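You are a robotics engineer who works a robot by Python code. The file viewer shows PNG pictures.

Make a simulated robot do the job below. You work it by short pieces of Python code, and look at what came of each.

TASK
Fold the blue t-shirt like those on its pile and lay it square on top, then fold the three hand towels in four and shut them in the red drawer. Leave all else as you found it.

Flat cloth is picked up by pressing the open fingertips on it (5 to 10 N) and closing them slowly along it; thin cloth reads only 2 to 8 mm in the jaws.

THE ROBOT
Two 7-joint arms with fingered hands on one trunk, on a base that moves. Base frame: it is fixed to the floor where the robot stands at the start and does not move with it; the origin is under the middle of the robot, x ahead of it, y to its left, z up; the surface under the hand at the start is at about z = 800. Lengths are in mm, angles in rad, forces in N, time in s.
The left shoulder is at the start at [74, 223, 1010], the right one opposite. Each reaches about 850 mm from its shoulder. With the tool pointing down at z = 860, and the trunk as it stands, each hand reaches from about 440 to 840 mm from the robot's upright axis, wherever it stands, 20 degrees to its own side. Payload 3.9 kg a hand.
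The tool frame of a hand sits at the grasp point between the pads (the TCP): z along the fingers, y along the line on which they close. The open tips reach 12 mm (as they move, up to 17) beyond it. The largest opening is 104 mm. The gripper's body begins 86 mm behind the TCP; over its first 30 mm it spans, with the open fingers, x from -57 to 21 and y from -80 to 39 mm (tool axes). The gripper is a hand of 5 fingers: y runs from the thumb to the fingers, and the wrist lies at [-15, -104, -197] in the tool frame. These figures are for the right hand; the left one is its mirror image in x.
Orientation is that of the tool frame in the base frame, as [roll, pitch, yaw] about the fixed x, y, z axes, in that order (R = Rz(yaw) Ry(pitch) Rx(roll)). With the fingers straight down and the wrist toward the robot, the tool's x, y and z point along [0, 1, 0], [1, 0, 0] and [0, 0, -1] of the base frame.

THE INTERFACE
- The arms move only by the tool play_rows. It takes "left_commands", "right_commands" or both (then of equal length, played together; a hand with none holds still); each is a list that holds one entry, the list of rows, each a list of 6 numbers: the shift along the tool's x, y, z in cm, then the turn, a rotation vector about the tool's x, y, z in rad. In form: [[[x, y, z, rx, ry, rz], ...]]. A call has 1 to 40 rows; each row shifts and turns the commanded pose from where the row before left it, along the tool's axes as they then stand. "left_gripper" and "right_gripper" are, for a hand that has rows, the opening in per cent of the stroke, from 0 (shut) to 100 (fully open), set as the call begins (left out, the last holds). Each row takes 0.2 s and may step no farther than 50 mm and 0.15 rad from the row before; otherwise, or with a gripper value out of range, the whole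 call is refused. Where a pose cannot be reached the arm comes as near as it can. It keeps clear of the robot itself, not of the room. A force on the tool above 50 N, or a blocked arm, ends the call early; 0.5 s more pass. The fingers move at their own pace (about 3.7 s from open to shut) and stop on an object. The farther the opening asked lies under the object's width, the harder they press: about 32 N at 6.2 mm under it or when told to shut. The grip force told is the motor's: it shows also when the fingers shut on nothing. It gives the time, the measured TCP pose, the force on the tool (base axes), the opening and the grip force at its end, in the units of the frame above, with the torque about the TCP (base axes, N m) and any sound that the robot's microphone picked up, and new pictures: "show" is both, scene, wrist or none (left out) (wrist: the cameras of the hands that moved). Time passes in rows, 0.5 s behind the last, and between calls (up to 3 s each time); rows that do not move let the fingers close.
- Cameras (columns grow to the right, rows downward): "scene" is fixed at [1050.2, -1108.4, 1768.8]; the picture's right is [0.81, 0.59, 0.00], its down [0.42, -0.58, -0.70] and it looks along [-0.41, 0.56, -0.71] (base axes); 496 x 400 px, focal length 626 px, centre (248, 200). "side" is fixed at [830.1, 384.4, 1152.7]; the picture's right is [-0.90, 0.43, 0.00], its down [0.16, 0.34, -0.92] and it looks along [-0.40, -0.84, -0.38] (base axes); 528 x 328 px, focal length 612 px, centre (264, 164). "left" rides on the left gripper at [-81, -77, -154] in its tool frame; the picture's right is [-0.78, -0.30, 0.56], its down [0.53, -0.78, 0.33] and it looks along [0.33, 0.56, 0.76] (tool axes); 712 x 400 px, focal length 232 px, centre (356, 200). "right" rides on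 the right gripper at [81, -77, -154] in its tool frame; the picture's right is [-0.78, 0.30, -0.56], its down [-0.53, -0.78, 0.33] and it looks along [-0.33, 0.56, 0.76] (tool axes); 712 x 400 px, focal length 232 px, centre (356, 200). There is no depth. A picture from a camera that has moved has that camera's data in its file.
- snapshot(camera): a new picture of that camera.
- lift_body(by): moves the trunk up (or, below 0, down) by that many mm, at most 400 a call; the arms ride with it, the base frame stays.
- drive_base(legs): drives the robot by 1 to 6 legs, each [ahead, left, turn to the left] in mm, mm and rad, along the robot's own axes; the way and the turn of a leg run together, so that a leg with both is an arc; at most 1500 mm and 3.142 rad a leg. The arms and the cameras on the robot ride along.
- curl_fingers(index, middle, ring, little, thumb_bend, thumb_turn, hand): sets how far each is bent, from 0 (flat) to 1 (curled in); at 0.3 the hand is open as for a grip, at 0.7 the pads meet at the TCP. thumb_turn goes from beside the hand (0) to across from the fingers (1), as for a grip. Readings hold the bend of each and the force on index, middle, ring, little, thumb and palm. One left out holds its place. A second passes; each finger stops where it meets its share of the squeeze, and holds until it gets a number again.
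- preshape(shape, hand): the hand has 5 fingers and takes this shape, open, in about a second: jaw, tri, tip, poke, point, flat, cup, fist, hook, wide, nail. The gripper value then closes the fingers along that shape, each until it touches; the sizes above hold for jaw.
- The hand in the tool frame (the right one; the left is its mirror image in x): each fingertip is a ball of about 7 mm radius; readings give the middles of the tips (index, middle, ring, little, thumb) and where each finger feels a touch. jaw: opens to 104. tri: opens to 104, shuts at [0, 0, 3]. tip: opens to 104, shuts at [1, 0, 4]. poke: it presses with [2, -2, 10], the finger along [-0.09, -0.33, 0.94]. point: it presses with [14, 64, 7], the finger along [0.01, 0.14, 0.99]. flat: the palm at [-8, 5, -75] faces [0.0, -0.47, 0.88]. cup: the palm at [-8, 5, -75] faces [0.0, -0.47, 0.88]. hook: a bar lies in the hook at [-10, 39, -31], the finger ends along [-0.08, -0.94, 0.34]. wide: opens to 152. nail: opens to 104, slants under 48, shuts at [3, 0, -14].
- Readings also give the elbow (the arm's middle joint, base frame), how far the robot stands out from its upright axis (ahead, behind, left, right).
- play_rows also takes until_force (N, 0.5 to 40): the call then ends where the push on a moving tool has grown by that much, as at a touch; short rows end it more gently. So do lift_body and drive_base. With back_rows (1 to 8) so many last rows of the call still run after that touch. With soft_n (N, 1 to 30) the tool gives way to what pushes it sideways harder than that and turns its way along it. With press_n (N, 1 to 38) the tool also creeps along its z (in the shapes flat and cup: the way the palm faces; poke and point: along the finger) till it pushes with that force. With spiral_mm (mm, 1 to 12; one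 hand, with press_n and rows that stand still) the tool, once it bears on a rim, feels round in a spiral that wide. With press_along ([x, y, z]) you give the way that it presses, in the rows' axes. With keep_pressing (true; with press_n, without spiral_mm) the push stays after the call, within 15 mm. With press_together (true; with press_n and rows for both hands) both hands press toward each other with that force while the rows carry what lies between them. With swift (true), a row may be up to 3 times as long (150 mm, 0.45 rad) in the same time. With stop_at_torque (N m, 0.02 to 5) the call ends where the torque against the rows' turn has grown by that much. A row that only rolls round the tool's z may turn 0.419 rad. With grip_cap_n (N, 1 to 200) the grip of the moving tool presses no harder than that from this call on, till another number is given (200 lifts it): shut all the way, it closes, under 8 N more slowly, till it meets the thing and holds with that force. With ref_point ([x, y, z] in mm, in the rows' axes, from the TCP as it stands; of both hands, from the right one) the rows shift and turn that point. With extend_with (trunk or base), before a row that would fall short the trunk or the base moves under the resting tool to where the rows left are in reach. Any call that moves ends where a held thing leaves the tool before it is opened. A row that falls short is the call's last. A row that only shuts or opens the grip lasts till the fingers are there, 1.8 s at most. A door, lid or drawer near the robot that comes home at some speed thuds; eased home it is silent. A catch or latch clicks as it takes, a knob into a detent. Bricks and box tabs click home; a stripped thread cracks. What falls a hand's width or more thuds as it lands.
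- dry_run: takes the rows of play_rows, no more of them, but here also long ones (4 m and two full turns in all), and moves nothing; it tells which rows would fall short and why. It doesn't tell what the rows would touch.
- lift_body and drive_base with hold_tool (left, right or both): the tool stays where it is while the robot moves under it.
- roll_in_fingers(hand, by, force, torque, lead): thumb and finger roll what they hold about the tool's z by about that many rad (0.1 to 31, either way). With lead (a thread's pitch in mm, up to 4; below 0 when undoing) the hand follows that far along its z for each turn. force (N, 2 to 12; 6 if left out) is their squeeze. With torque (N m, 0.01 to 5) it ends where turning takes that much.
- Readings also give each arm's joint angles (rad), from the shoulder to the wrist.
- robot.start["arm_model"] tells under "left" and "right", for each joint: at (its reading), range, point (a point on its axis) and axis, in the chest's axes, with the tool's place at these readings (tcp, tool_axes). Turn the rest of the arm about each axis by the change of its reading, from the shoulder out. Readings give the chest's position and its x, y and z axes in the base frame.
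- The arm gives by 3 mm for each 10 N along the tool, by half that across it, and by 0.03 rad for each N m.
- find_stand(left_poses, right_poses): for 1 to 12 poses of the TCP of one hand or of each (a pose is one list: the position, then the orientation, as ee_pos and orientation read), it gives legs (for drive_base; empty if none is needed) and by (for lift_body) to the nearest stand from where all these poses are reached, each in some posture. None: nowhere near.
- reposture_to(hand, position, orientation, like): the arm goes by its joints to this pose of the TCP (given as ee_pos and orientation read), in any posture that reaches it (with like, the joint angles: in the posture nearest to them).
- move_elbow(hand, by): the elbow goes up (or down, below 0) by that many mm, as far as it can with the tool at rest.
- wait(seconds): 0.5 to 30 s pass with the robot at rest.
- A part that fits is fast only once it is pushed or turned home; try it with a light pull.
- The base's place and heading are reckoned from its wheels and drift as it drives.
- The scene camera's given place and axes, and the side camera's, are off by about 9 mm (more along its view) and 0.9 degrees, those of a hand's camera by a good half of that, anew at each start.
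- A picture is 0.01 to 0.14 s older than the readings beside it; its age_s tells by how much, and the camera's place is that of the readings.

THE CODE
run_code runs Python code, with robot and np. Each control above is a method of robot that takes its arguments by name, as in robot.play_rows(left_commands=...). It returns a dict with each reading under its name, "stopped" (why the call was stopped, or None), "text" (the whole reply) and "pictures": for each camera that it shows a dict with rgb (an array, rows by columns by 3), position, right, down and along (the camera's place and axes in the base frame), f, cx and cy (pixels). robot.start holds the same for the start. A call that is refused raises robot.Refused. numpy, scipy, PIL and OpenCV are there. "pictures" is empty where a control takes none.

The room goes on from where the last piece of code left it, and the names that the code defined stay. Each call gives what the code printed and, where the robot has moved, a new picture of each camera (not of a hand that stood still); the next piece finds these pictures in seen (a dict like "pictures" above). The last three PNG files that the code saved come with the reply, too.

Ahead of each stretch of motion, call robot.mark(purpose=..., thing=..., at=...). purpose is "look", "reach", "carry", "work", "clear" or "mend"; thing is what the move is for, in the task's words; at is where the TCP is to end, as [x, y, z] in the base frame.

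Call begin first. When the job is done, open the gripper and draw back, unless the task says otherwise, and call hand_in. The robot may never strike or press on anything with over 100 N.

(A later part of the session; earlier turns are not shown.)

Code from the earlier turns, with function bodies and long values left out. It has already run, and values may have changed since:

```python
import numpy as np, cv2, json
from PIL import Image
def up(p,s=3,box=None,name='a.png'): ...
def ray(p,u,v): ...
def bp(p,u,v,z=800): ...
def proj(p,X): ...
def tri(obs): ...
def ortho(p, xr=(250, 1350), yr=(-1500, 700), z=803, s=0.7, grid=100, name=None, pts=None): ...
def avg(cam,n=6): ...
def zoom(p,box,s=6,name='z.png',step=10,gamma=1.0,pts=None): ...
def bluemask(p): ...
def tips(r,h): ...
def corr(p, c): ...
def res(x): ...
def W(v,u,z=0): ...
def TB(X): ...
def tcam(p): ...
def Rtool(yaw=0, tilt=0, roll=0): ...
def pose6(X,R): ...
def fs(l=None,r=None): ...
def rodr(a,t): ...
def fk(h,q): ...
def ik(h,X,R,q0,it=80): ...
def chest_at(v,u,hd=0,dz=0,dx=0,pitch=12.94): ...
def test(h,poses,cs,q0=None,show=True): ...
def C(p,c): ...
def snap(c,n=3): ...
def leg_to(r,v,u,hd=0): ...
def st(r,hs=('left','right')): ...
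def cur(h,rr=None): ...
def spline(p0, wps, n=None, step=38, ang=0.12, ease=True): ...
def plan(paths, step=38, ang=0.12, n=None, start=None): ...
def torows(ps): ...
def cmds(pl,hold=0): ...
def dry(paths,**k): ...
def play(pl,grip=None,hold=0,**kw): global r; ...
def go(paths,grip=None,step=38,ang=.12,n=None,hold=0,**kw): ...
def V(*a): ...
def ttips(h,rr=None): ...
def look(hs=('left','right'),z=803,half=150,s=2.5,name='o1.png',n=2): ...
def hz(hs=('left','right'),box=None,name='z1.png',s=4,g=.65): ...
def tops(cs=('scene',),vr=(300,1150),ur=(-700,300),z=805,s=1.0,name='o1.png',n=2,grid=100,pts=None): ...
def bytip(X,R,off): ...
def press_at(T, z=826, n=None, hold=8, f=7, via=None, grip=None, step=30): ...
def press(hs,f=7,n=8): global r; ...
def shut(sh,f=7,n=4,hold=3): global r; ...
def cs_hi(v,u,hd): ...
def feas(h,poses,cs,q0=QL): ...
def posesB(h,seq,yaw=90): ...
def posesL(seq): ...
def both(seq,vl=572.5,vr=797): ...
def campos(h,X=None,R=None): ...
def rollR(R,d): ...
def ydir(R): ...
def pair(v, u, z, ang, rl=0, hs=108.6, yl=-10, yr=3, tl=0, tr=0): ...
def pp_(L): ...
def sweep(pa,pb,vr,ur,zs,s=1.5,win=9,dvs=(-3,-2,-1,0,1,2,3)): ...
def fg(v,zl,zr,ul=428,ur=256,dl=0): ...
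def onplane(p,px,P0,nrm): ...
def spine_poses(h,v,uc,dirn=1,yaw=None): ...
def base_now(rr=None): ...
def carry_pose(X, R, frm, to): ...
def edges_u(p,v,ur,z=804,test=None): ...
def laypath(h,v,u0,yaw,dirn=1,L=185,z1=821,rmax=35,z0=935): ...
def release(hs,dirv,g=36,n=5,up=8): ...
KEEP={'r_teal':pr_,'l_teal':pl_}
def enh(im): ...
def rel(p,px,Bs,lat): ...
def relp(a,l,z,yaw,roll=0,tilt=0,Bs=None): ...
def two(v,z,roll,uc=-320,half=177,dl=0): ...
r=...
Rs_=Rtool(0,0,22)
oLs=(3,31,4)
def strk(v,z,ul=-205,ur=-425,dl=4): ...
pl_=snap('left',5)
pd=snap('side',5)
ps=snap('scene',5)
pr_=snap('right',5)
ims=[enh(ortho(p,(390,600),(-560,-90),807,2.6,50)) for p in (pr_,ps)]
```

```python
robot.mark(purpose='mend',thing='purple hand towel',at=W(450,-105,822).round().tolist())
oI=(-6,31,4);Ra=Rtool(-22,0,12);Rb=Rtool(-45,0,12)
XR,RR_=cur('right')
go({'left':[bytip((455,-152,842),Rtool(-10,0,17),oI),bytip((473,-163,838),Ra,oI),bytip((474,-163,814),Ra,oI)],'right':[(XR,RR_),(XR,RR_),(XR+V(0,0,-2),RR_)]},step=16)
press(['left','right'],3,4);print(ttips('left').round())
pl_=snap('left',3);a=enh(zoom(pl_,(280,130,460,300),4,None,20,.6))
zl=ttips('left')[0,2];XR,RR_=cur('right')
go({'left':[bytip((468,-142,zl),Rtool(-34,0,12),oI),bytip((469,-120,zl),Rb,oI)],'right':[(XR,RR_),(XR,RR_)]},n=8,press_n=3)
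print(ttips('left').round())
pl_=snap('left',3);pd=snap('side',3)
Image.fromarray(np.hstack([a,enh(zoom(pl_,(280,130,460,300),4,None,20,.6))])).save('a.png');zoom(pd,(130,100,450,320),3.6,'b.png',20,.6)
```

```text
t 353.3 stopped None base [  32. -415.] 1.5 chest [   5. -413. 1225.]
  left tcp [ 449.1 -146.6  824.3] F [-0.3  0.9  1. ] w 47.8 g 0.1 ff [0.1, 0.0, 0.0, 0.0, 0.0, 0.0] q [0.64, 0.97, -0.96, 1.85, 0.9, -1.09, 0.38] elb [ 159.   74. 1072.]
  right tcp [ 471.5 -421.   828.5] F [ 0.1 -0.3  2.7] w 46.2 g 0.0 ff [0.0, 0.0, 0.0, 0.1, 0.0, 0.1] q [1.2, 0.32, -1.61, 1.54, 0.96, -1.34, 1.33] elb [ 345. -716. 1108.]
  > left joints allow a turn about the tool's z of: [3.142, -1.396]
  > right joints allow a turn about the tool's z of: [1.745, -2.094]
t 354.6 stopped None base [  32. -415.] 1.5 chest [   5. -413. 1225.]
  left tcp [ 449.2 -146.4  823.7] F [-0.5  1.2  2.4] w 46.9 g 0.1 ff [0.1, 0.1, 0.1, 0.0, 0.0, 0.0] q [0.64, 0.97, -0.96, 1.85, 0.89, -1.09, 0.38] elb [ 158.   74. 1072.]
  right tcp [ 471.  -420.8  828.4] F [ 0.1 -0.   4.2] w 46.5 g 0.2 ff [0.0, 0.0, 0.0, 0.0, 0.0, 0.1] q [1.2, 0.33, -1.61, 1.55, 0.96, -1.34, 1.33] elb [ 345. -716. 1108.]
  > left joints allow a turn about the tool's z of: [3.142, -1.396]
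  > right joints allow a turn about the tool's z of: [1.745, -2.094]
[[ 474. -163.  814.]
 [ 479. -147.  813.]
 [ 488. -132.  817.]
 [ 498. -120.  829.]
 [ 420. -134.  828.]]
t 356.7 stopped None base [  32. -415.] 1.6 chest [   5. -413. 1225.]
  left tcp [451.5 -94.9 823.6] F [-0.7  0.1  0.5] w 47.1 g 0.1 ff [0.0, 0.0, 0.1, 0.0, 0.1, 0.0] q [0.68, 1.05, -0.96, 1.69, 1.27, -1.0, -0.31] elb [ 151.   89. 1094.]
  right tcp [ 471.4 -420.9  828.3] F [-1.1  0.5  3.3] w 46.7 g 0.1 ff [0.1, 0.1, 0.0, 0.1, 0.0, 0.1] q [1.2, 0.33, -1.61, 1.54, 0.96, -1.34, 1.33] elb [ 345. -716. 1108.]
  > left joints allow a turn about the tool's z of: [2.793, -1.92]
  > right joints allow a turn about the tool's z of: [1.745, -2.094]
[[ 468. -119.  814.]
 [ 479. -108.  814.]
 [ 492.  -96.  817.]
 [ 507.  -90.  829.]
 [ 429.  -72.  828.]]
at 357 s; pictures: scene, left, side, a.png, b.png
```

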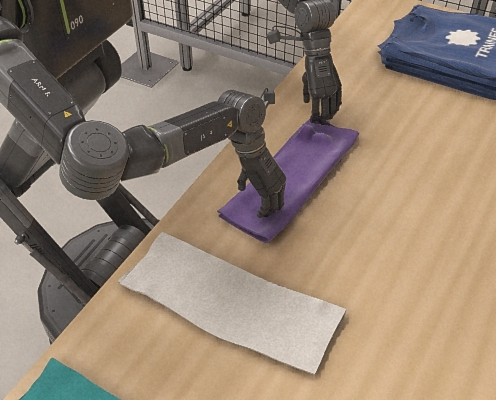

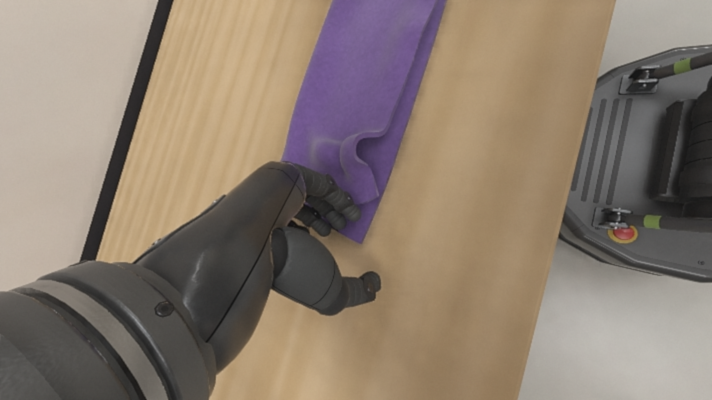

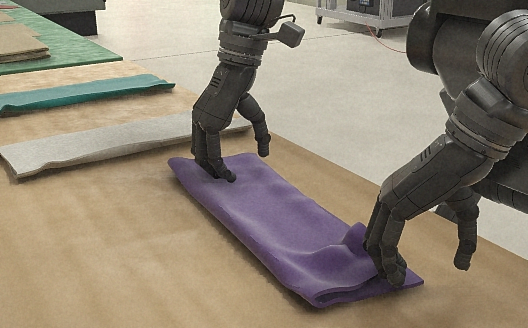

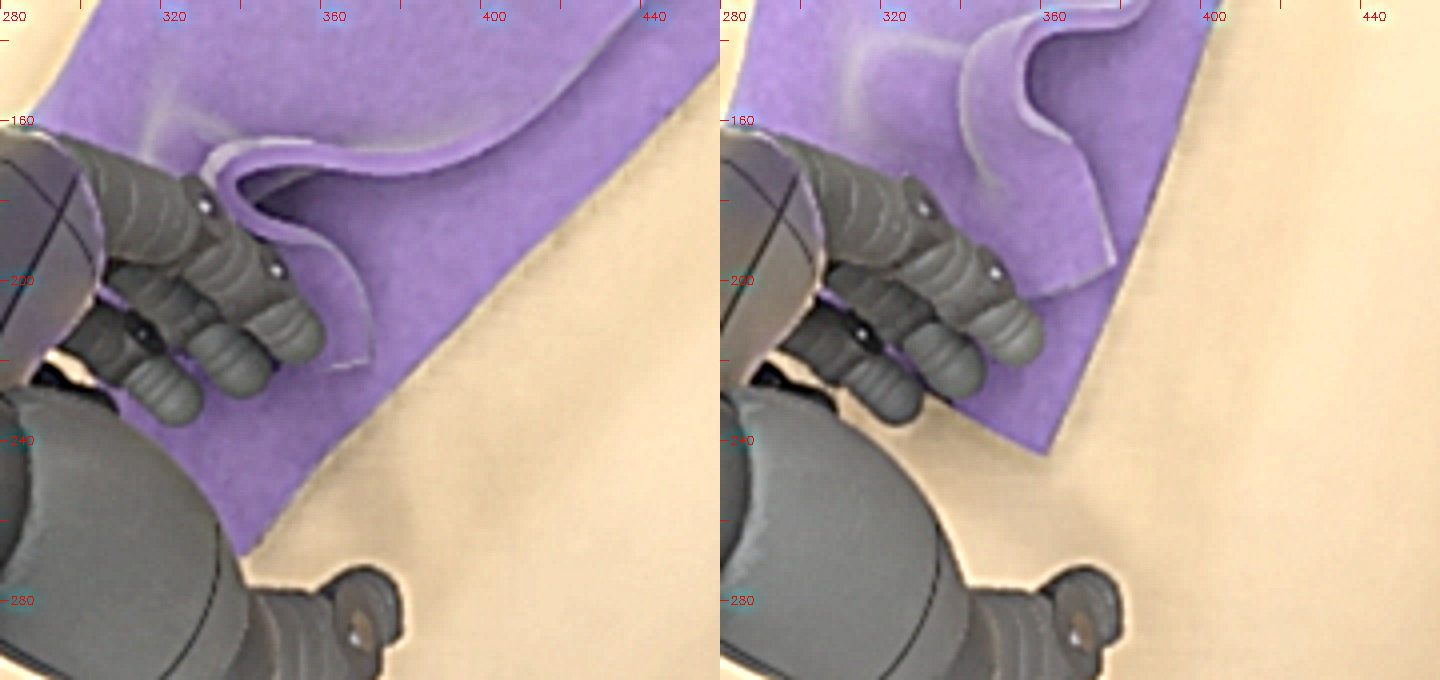

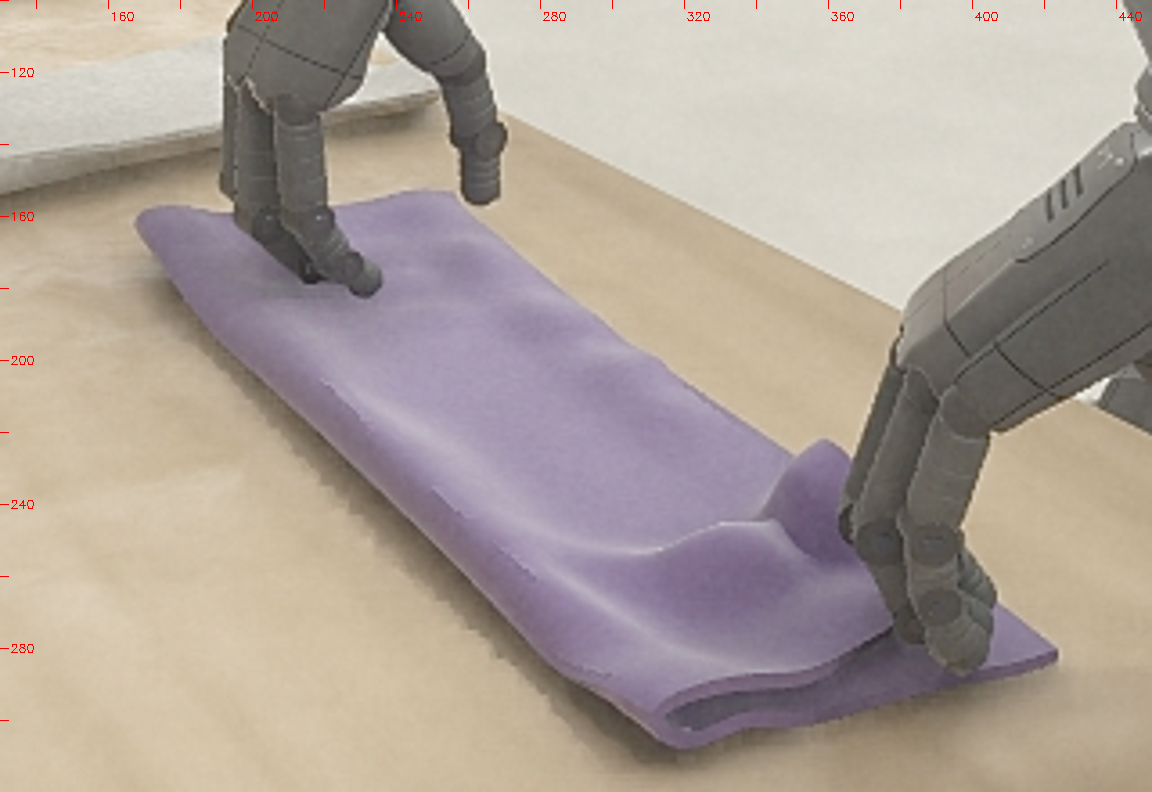

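```python
ks=['r_teal','r_teal2','r_p1']
Image.fromarray(np.hstack([zoom(KEEP[k],(215,85,345,265),3.8,None,10,.8) for k in ks])).save('a.png')
```

```text
at 357 s; pictures: a.png
```

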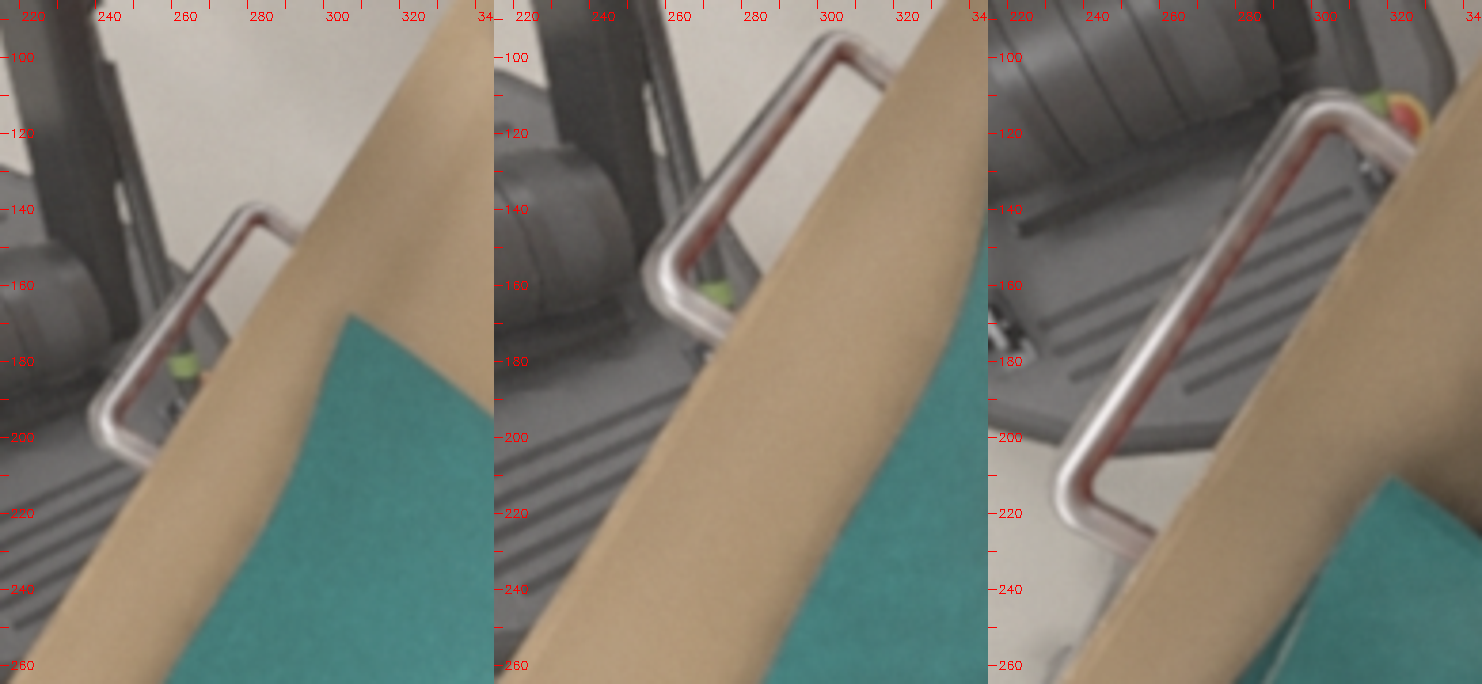

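```python
K=[KEEP[k] for k in ks]
HL=tri([(K[0],282.5,139.5),(K[1],305.5,94),(K[2],304,109.5)]);HR=tri([(K[0],239,198.5),(K[1],256.5,161),(K[2],233,219)]);print(HL,HR)
print('edge',bp(K[2],300,163,800).round(),bp(K[2],260,223,800).round())
oH=(-10,39,-31)
qL=np.array(r['left_joint angles']);qR=np.array(r['right_joint angles'])
for nm,csf in (('hi',cs_hi),('lo',chest_at)):
  for S_ in [(-150,-650,0),(-220,-680,0),(-150,-560,-10),(-100,-560,0),(-300,-700,0)]:
    o=[]
    for th_ in (25,35,45):
        ps_=[bytip((v,-915,z),Rtool(0,0,-th_),oH) for v,z in ((270,760),(277,685),(200,685),(120,685),(50,685))]
        w=[round(feas('right',ps_[:k],csf(*S_),qR)[0]) for k in (2,3,4,5)];o.append(w)
    print(nm,S_,o)
```

```text
(array([ 290.28716677, -834.0856545 ,  681.36080397]), [array([-0.3, -1. ]), array([0.2, 1. ]), array([0.1, 0.5])]) (array([  289.94725312, -1000.37561012,   683.2458651 ]), [array([ 1.1, -0.1]), array([-0. ,  0.8]), array([-1.5, -0.5])])
edge [ 315. -896.  800.] [ 315. -956.  800.]
hi (-150, -650, 0) [[0, 0, 0, 0], [0, 0, 0, 0], [0, 0, 0, 0]]
hi (-220, -680, 0) [[0, 0, 0, 0], [0, 0, 0, 0], [0, 0, 0, 0]]
hi (-150, -560, -10) [[0, 0, 0, 0], [0, 0, 0, 0], [0, 0, 0, 0]]
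hi (-100, -560, 0) [[0, 0, 0, 0], [0, 0, 0, 0], [0, 0, 0, 0]]
hi (-300, -700, 0) [[0, 0, 0, 0], [0, 0, 0, 0], [0, 0, 0, 0]]
lo (-150, -650, 0) [[25, 25, 25, 25], [1, 1, 1, 1], [0, 0, 0, 0]]
lo (-220, -680, 0) [[0, 0, 0, 8], [0, 0, 0, 0], [0, 0, 0, 0]]
lo (-150, -560, -10) [[0, 0, 0, 0], [0, 0, 0, 0], [0, 0, 0, 0]]
lo (-100, -560, 0) [[13, 13, 13, 13], [0, 0, 0, 0], [0, 0, 0, 0]]
lo (-300, -700, 0) [[0, 0, 0, 0], [0, 0, 0, 0], [0, 0, 0, 0]]
at 357 s; pictures: none, as the robot has not moved
```

```python
for nm,csf in (('lo',chest_at),('mid',lambda v,u,h:chest_at(v,u,h,100,-30,6.8)),('hi',cs_hi)):
  for S_ in [(-230,-830,0),(-200,-800,0),(-160,-800,0),(-260,-800,0)]:
    cs=csf(*S_);o={}
    o['handle']=[round(feas('right',[bytip((v,-917,z),Rtool(0,0,-40),oH) for v,z in ((270,760),(291,682),(200,682),(100,682),(-10,682))][:k],cs,qR)[0]) for k in (2,4,5)]
    o['teal']=round(feas('right',[((540,-975,z),Rtool(0)) for z in (900,815,1040)],cs,qR)[0])
    o['white']=round(feas('left',[((545,-680,z),Rtool(0)) for z in (900,815,1040)],cs,qL)[0])
    for h,u in (('left',-745),('left',-915),('right',-1085)):
        o[(h[0],u)]=[round(feas(h,[((v,u,z),Rtool(0,0,rl)) for v,z,rl in pp],cs,qL if h=='left' else qR)[0]) for pp in ([(200,u*0+1000,0),(60,830,0),(150,740,10),(250,645,20)],[(200,1000,0),(280,830,0),(200,740,0),(110,645,0)])]
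    print(nm,S_,o)
```

```text
lo (-230, -830, 0) {'handle': [0, 0, 0], 'teal': 6, 'white': 16, ('l', -745): [85, 0], ('l', -915): [0, 0], ('r', -1085): [136, 6]}
lo (-200, -800, 0) {'handle': [0, 0, 0], 'teal': 0, 'white': 0, ('l', -745): [76, 0], ('l', -915): [0, 0], ('r', -1085): [144, 19]}
lo (-160, -800, 0) {'handle': [0, 0, 0], 'teal': 0, 'white': 0, ('l', -745): [92, 0], ('l', -915): [17, 0], ('r', -1085): [171, 44]}
lo (-260, -800, 0) {'handle': [0, 0, 0], 'teal': 35, 'white': 55, ('l', -745): [37, 0], ('l', -915): [0, 0], ('r', -1085): [91, 0]}
mid (-230, -830, 0) {'handle': [0, 0, 0], 'teal': 11, 'white': 12, ('l', -745): [43, 0], ('l', -915): [0, 0], ('r', -1085): [86, 0]}
mid (-200, -800, 0) {'handle': [0, 0, 0], 'teal': 0, 'white': 0, ('l', -745): [41, 0], ('l', -915): [0, 0], ('r', -1085): [99, 0]}
mid (-160, -800, 0) {'handle': [0, 0, 0], 'teal': 0, 'white': 0, ('l', -745): [62, 0], ('l', -915): [0, 0], ('r', -1085): [128, 4]}
mid (-260, -800, 0) {'handle': [0, 0, 0], 'teal': 44, 'white': 51, ('l', -745): [0, 0], ('l', -915): [0, 0], ('r', -1085): [43, 0]}
hi (-230, -830, 0) {'handle': [0, 0, 0], 'teal': 104, 'white': 105, ('l', -745): [0, 0], ('l', -915): [7, 0], ('r', -1085): [0, 0]}
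hi (-200, -800, 0) {'handle': [0, 0, 0], 'teal': 53, 'white': 55, ('l', -745): [0, 0], ('l', -915): [5, 0], ('r', -1085): [0, 0]}
hi (-160, -800, 0) {'handle': [0, 0, 0], 'teal': 0, 'white': 0, ('l', -745): [0, 0], ('l', -915): [0, 0], ('r', -1085): [7, 0]}
hi (-260, -800, 0) {'handle': [0, 0, 0], 'teal': 132, 'white': 151, ('l', -745): [0, 0], ('l', -915): [108, 0], ('r', -1085): [0, 0]}
at 357 s; pictures: none, as the robot has not moved
```

```python
XL,RL_=cur('left');XR,RR_=cur('right')
P={'left':[(XL+V(0,4,40),RL_),(V(480,-190,905),Rtool(-68,0,5)),(V(497,-297,885),Rtool(-86))],'right':[(XR+V(0,0,40),RR_),(V(450,-500,915),Rtool(0,0,5)),(V(410,-570,930),Rtool(0,0,-15))]}
q=dry(P,step=36)
if 'every row' in q['text']:
    robot.mark(purpose='reach',thing='purple hand towel',at=W(497,-297,813).round().tolist())
    go(P,grip={'left':44},step=36)
    pl_=snap('left',4);pr_=snap('right',4);ps=snap('scene',4)
    ims=[enh(ortho(p,(390,620),(-560,-60),808,1.9,50,pts=ttips('left'))) for p in (pl_,pr_,ps)]
    Image.fromarray(np.vstack(ims)).save('b.png')
```

```text
9 rows: every row is in reach
left fingertips at the last pose, as now bent (base frame): [[530.0, -263.0, 881.0], [546.0, -260.0, 882.0], [563.0, -258.0, 885.0], [578.0, -257.0, 897.0], [524.0, -202.0, 882.0]]
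right fingertips at the last pose, as now bent (base frame): [[507.0, -505.0, 932.0], [509.0, -522.0, 932.0], [511.0, -539.0, 936.0], [512.0, -554.0, 948.0], [449.0, -519.0, 917.0]]
t 359.8 stopped None base [  32. -415.] 1.5 chest [   5. -415. 1225.]
  left tcp [ 496.  -297.4  884.7] F [-0.  -0.1  0.2] w 47.4 g 0.0 ff [0.1, 0.1, 0.0, 0.0, 0.1, 0.0] q [0.91, 0.61, -0.98, 1.52, 1.5, -1.24, -0.87] elb [ 259.  -13. 1059.]
  right tcp [ 409.9 -570.6  928.5] F [-0.3  0.5 -0.2] w 47.4 g 0.0 ff [0.1, 0.0, 0.0, 0.1, 0.0, 0.0] q [1.2, 0.94, -1.76, 2.45, 0.13, -1.5, 1.68] elb [ 246. -886. 1144.]
  > left joints allow a turn about the tool's z of: [2.269, -2.269]
  > right joints allow a turn about the tool's z of: [0.524, -1.396]
at 360 s; pictures: scene, right, left, side, b.png
```

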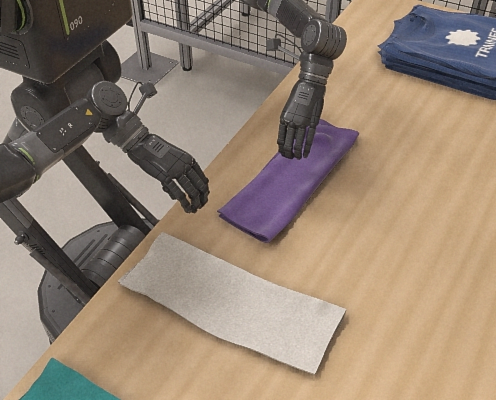

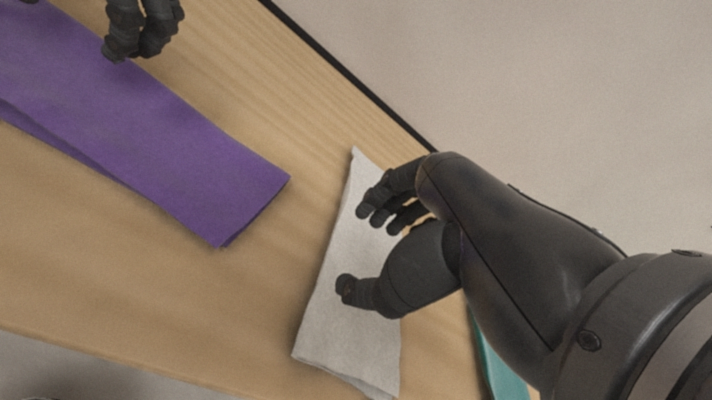

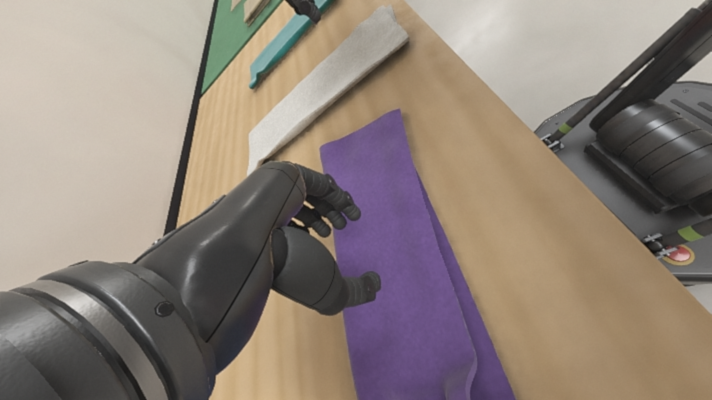

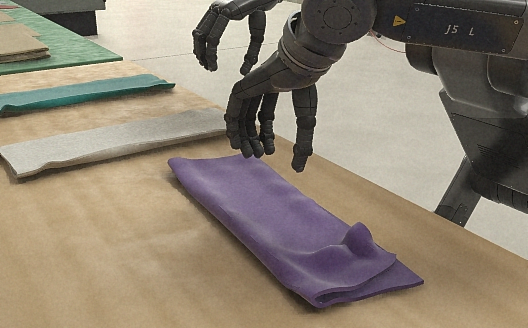

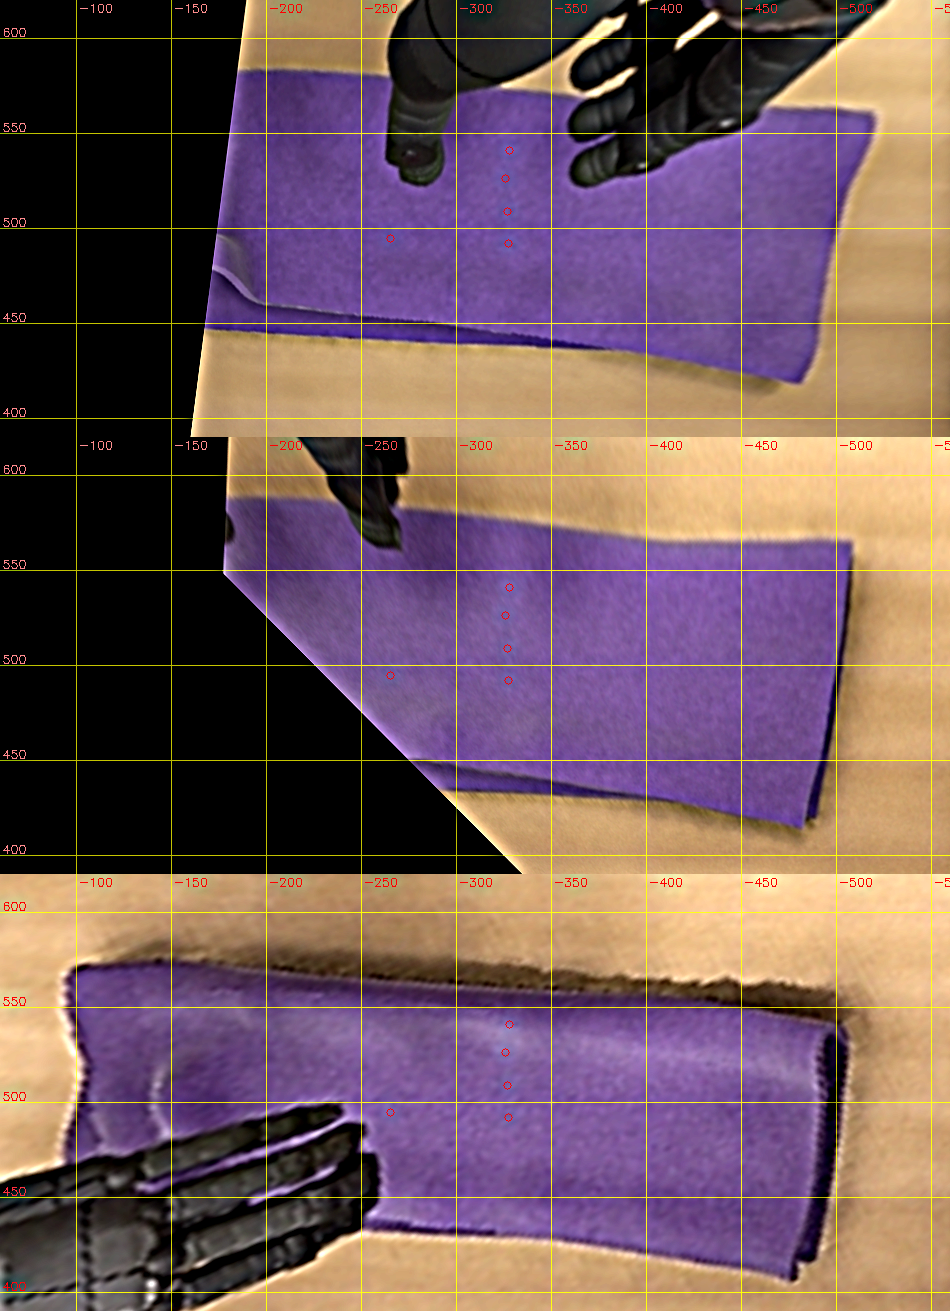

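```python
R_=Rtool(-94)
press_at({'left':(499,-300,R_)},z=822,step=24)
press(['left'],8,6);print(ttips('left').round())
robot.mark(purpose='work',thing='purple hand towel',at=W(480,-290,1040).round().tolist())
shut({'left':0},8,n=4,hold=5);print(ttips('left').round())
pr_=snap('right',3);a=zoom(pr_,(0,0,320,260),3,'a.png',20,.7)
go({'left':[(V(499,-300,900),R_),(V(490,-295,1040),Rtool(-90))]},step=28)
pd=snap('side',3);zoom(pd,(130,0,450,320),3.2,'b.png',20,.6)
```

```text
t 360.9 stopped None base [  32. -415.] 1.5 chest [   5. -415. 1225.]
  left tcp [ 499.4 -299.7  821.9] F [0.1 0.4 0. ] w 47.4 g 0.0 ff [0.0, 0.0, 0.1, 0.1, 0.0, 0.1] q [0.87, 0.52, -1.03, 1.32, 1.53, -1.22, -1.14] elb [ 265.  -36. 1042.]
  > left joints allow a turn about the tool's z of: [2.094, -2.967]
t 362.6 stopped None base [  32. -415.] 1.6 chest [   5. -415. 1225.]
  left tcp [ 499.7 -300.9  816.5] F [-0.6  0.9  7.1] w 45.5 g 0.0 ff [0.0, 0.0, 0.1, 0.1, 0.0, 0.0] q [0.86, 0.52, -1.03, 1.3, 1.53, -1.22, -1.15] elb [ 263.  -38. 1040.]
  > left joints allow a turn about the tool's z of: [1.92, -2.967]
[[ 492. -331.  813.]
 [ 509. -331.  813.]
 [ 526. -333.  816.]
 [ 540. -337.  830.]
 [ 502. -269.  814.]]
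t 367.0 stopped None base [  32. -415.] 1.5 chest [   5. -415. 1225.]
  left tcp [ 500.5 -300.2  816.7] F [0.7 1.  8.2] w 0.0 g 32.1 ff [0.0, 0.0, 0.0, 0.1, 0.0, 0.1] q [0.87, 0.52, -1.03, 1.3, 1.53, -1.22, -1.15] elb [ 264.  -38. 1040.]
  > left joints allow a turn about the tool's z of: [1.92, -2.967]
[[ 494. -301.  813.]
 [ 512. -303.  812.]
 [ 528. -301.  817.]
 [ 544. -306.  828.]
 [ 503. -288.  813.]]
t 369.2 stopped None base [  32. -415.] 1.5 chest [   5. -415. 1225.]
  left tcp [ 489.7 -295.1 1036. ] F [-0.  -0.1 -0.4] w 0.0 g 32.3 ff [0.1, 0.0, 0.0, 0.0, 0.1, 0.0] q [1.16, 0.62, -0.91, 1.61, 1.66, -1.5, -0.72] elb [ 291.   -7. 1124.]
  > left joints allow a turn about the tool's z of: [2.269, -3.491]
at 372 s; pictures: scene, left, side, a.png, b.png
```

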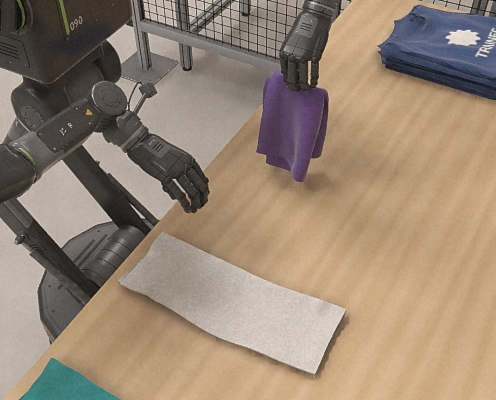

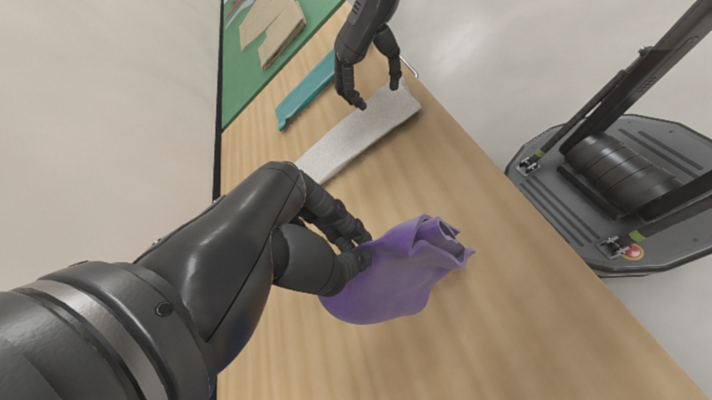

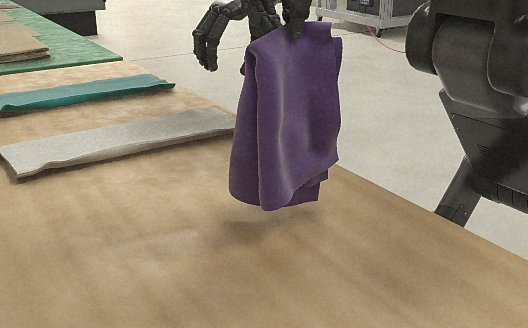

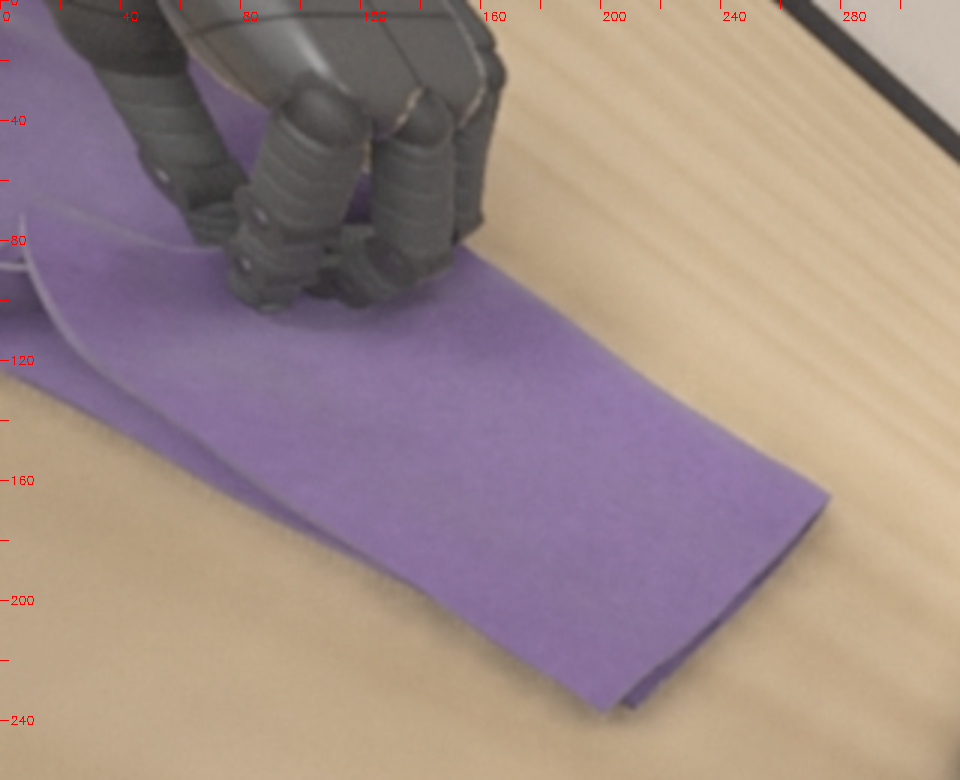

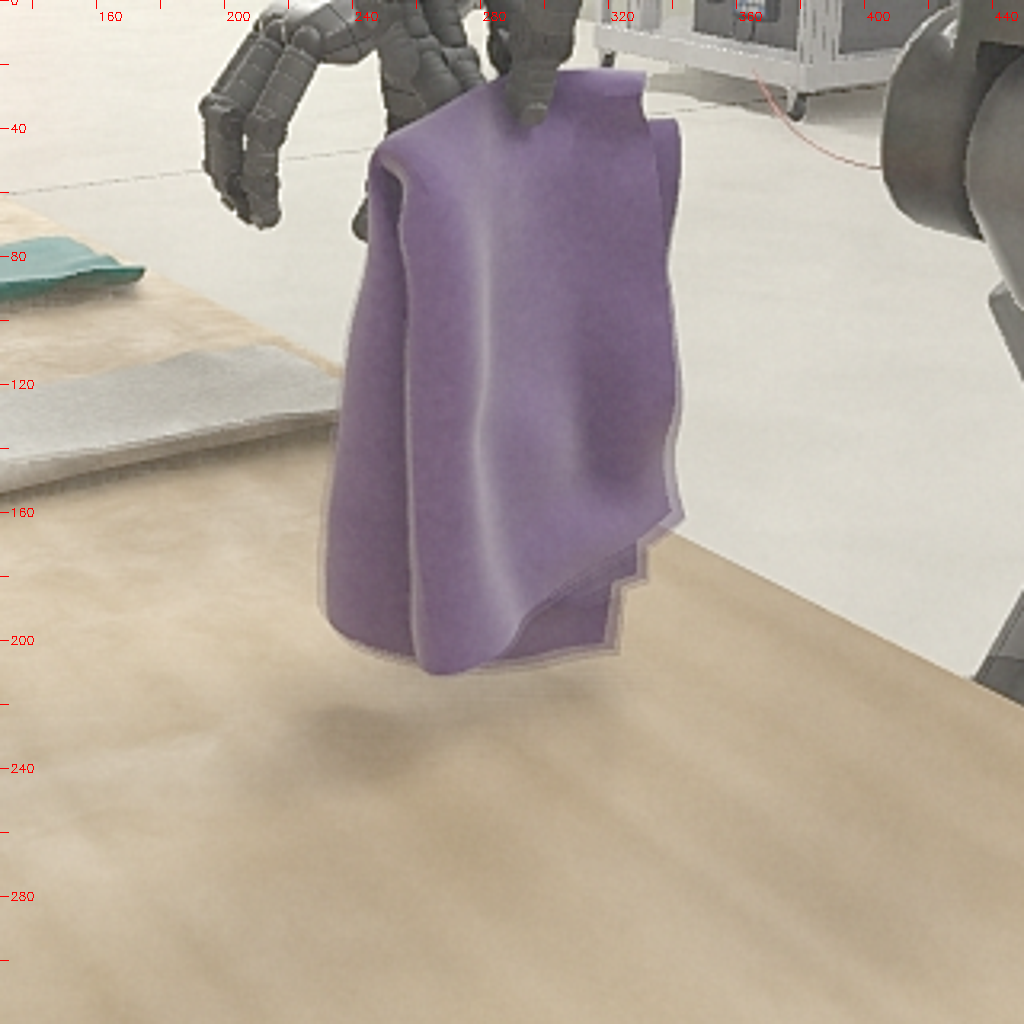

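```python
P={'left':[relp(420,190,1060,0)]}
q=dry(P,step=30,ang=.12)
if 'every row' in q['text']:
    robot.mark(purpose='carry',thing='purple hand towel',at=W(270,-580,1060).round().tolist())
    go(P,step=30,ang=.12)
    robot.mark(purpose='reach',thing='red drawer',at=W(228,-925,930).round().tolist())
    r=robot.drive_base(legs=[leg_to(r,-150,-770,0)]);st(r)
    pr_=snap('right',4);pl_=snap('left',4);KEEP['r_d0']=pr_;KEEP['l_d0']=pl_
    Image.fromarray(np.vstack([zoom(pl_,(0,0,712,400),1.6,None,50,.8),zoom(pr_,(0,0,712,400),1.6,None,50,.8)])).save('a.png')
```

```text
15 rows: every row is in reach
left fingertips at the last pose, as now bent (base frame): [[473.0, -162.0, 1055.0], [471.0, -144.0, 1055.0], [466.0, -128.0, 1059.0], [465.0, -113.0, 1071.0], [458.0, -157.0, 1056.0]]
t 377.5 stopped None base [  32. -415.] 1.5 chest [   5. -414. 1226.]
  left tcp [ 446.1 -213.2 1059.4] F [-0.4 -0.5 -0.4] w 0.0 g 31.6 ff [0.0, 0.0, 0.0, 0.0, 0.1, 0.1] q [1.11, 0.88, -0.9, 2.27, 0.9, -1.73, 1.11] elb [ 236.   57. 1137.]
  > left joints allow a turn about the tool's z of: [4.014, -2.094]
t 380.9 stopped None base [-153. -766.] -0.4 chest [-182. -769. 1226.]
  left tcp [ 265.6 -580.8 1059.9] F [-0.2 -0.2 -0.6] w 0.0 g 31.6 ff [0.0, 0.0, 0.0, 0.0, 0.0, 0.0] q [1.11, 0.88, -0.9, 2.27, 0.9, -1.73, 1.1] elb [  62. -304. 1137.]
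  right tcp [ 218.  -936.6  928.7] F [-0.3  0.9 -0.3] w 47.4 g 0.0 ff [0.0, 0.0, 0.1, 0.0, 0.0, 0.0] q [1.2, 0.94, -1.76, 2.45, 0.13, -1.5, 1.69] elb [   47. -1247.  1144.]
at 383 s; pictures: scene, right, left, side, a.png
```

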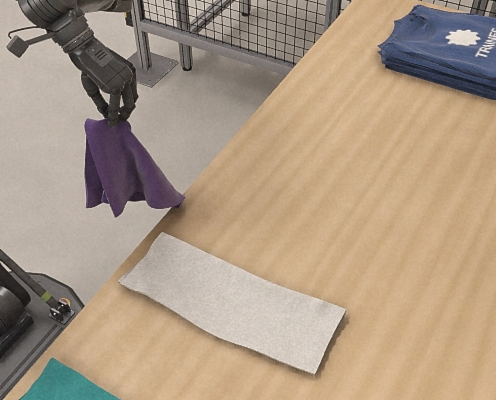

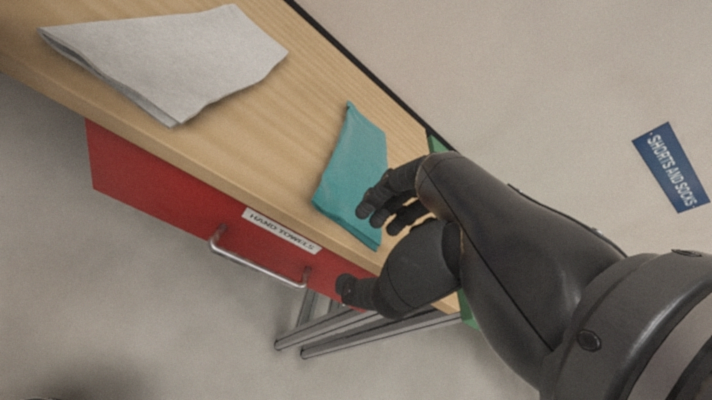

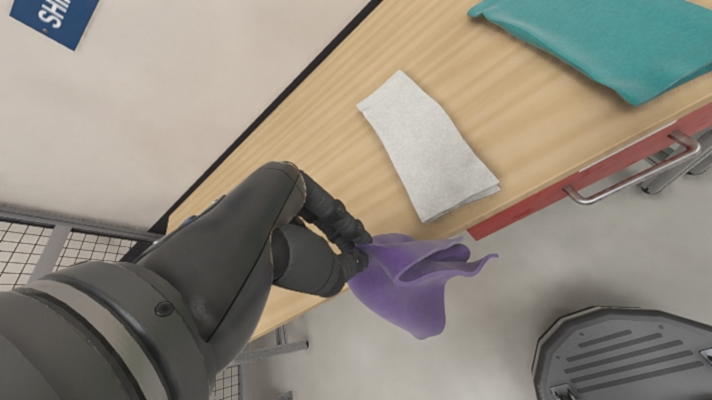

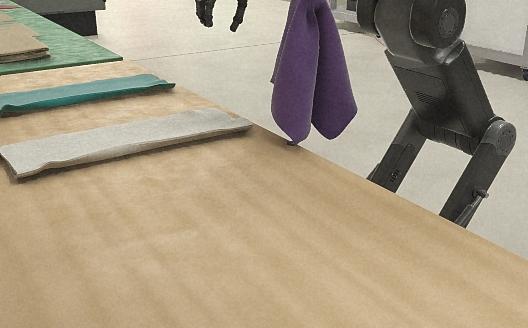

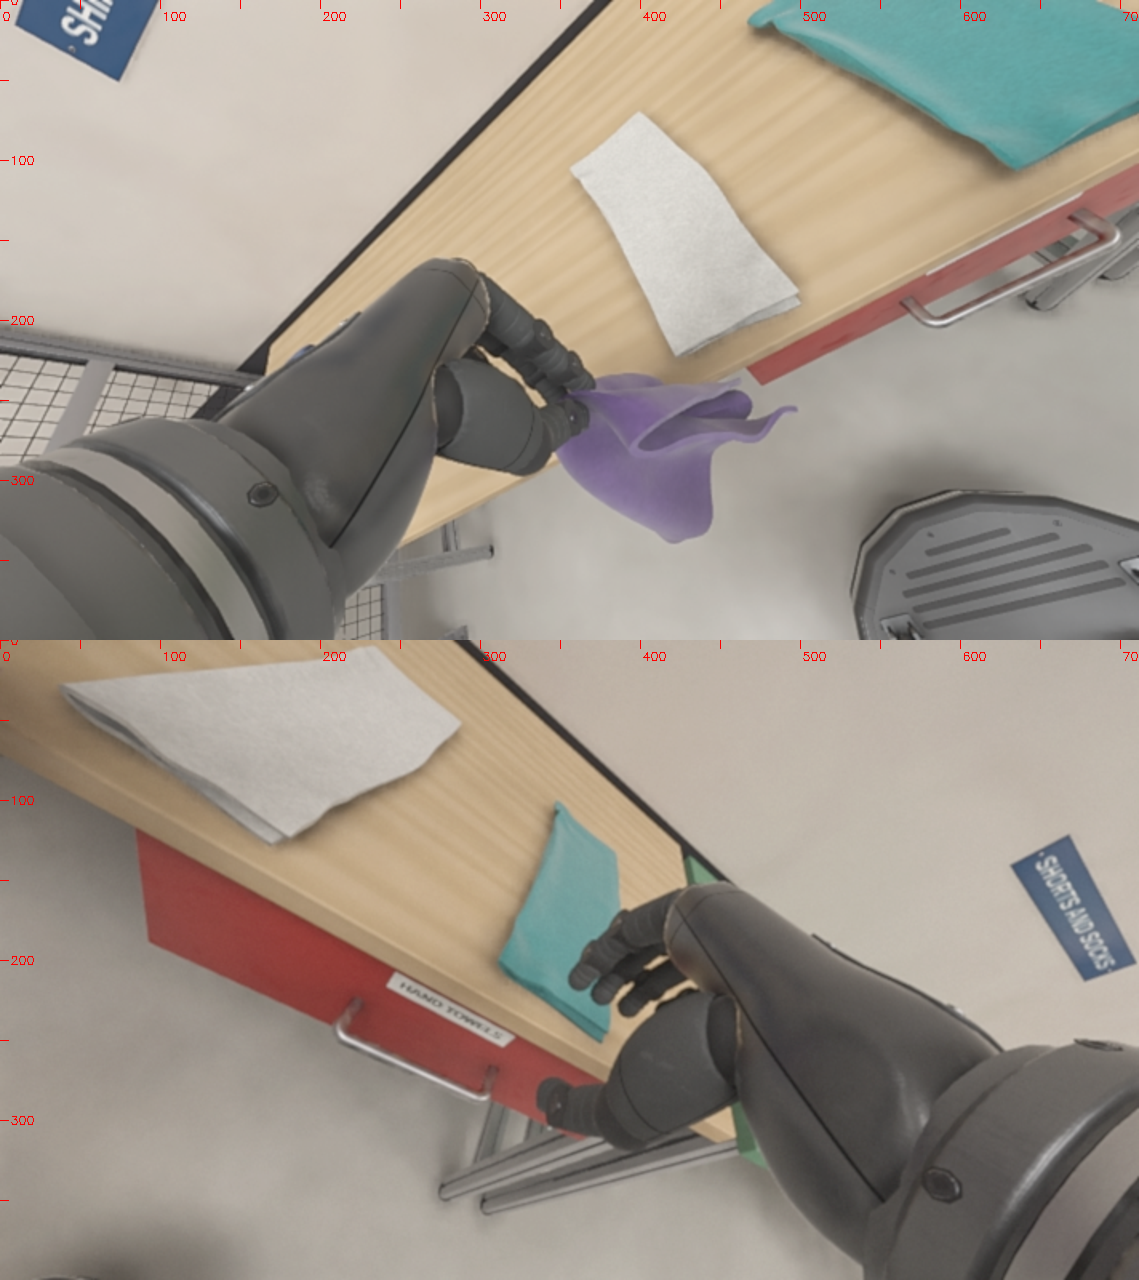

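```python
pl_=snap('left',5);pr_=snap('right',5);pd=snap('side',5);ps=snap('scene',5)
Image.fromarray(np.hstack([enh(zoom(pl_,(330,190,510,360),3.5,None,20,.6)),enh(zoom(pd,(250,0,380,170),3.5,None,20,.6)),enh(zoom(ps,(70,80,200,250),3.5,None,20,.6))])).save('a.png')
Image.fromarray(np.hstack([zoom(pl_,(540,100,712,230),4,None,10,.8),zoom(pr_,(180,190,352,320),4,None,10,.8)])).save('b.png')
```

```text
at 383 s; pictures: a.png, b.png
```

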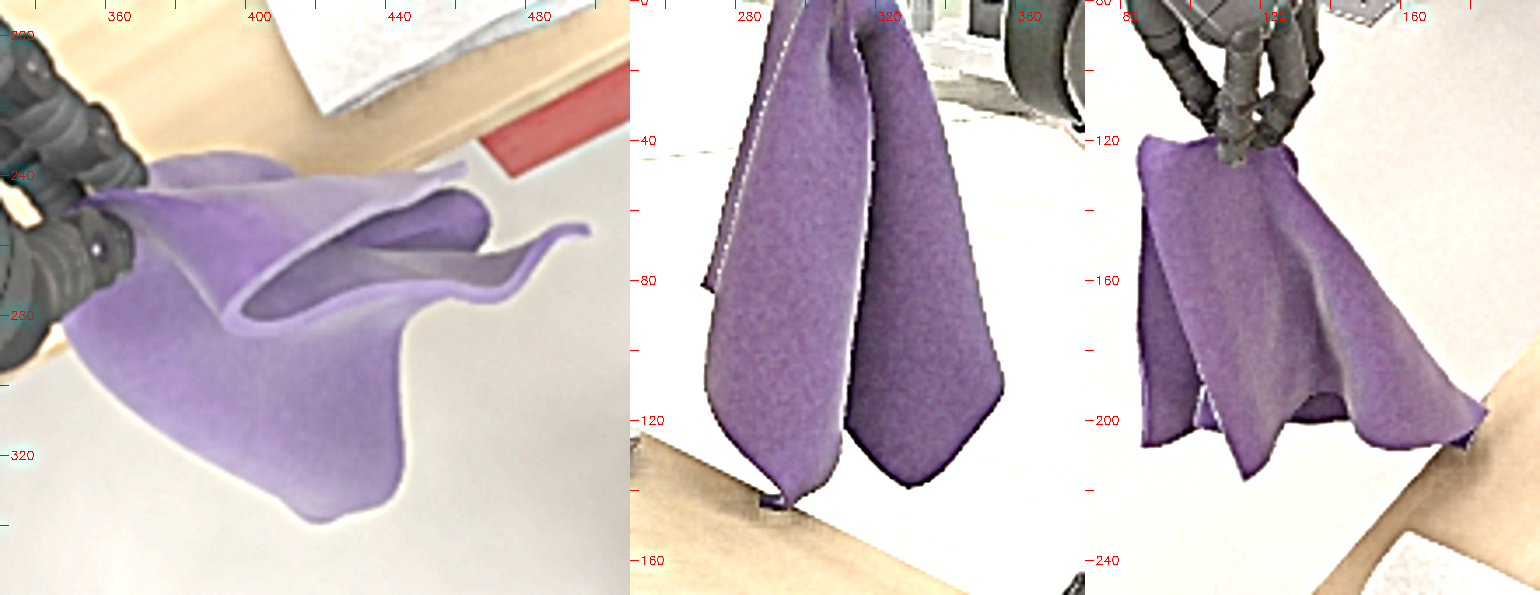

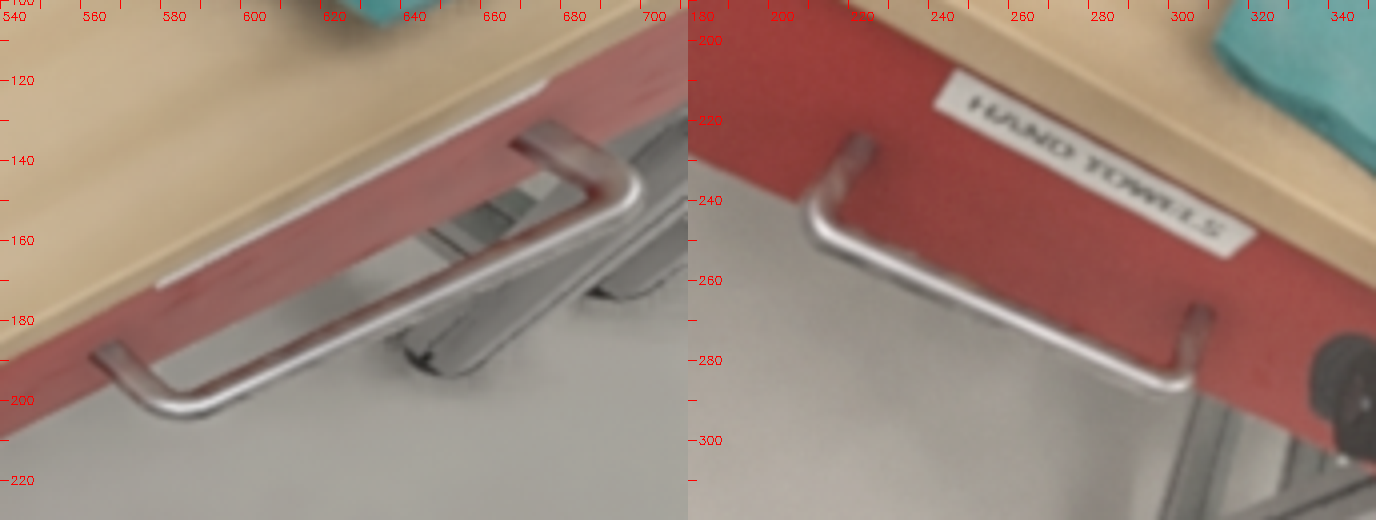

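```python
for nm,o in [('Y',[(ps,116,217),(pd,271,82)]),('Y2',[(ps,116,217),(pl_,462,238)]),('X',[(ps,87,207),(pl_,497,255)]),('farlobe',[(ps,180,208),(pd,287,144)]),('farlobe2',[(ps,185,198),(pd,297,145)]),('nearlobe',[(pl_,420,339),(pd,356,112)]),
  ('mountL',[(pl_,566,187),(pr_,224,225)]),('mountR',[(pl_,673,133),(pr_,308.5,268)]),('bendL',[(pl_,583,201),(pr_,212,247)]),('bendR',[(pl_,696,148),(pr_,303,286)]),('drawerBL',[(pl_,476,240),(pr_,93,188)])]:
    X,e=tri(o);print(nm,X.round(),np.round(e,1).tolist())
print('edge',bp(pr_,150,130,800).round(),bp(pl_,560,177,800).round())
```

```text
Y [ 274. -634.  869.] [[0.2, 0.3], [0.2, -0.2]]
Y2 [ 279. -640.  878.] [[-0.2, 0.1], [-0.3, -0.0]]
X [ 236. -665.  907.] [[0.1, -0.0], [0.1, 0.0]]
farlobe [ 329. -502.  800.] [[0.1, 0.1], [0.1, -0.1]]
farlobe2 [ 326. -477.  806.] [[0.3, 0.4], [0.4, -0.3]]
nearlobe [ 186. -505.  830.] [[-0.7, 3.0], [-2.4, 0.5]]
mountL [ 331. -835.  674.] [[-0.0, 0.1], [0.2, -0.1]]
mountR [  333. -1005.   663.] [[0.1, -0.3], [-0.3, 0.1]]
bendL [ 297. -840.  661.] [[-0.1, 1.2], [1.5, -0.7]]
bendR [  297. -1006.   659.] [[0.3, -0.7], [-0.6, 0.2]]
drawerBL [ 334. -646.  602.] [[0.1, 1.2], [2.5, -0.7]]
edge [ 324. -718.  800.] [ 314. -800.  800.]
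at 383 s; pictures: none, as the robot has not moved
```

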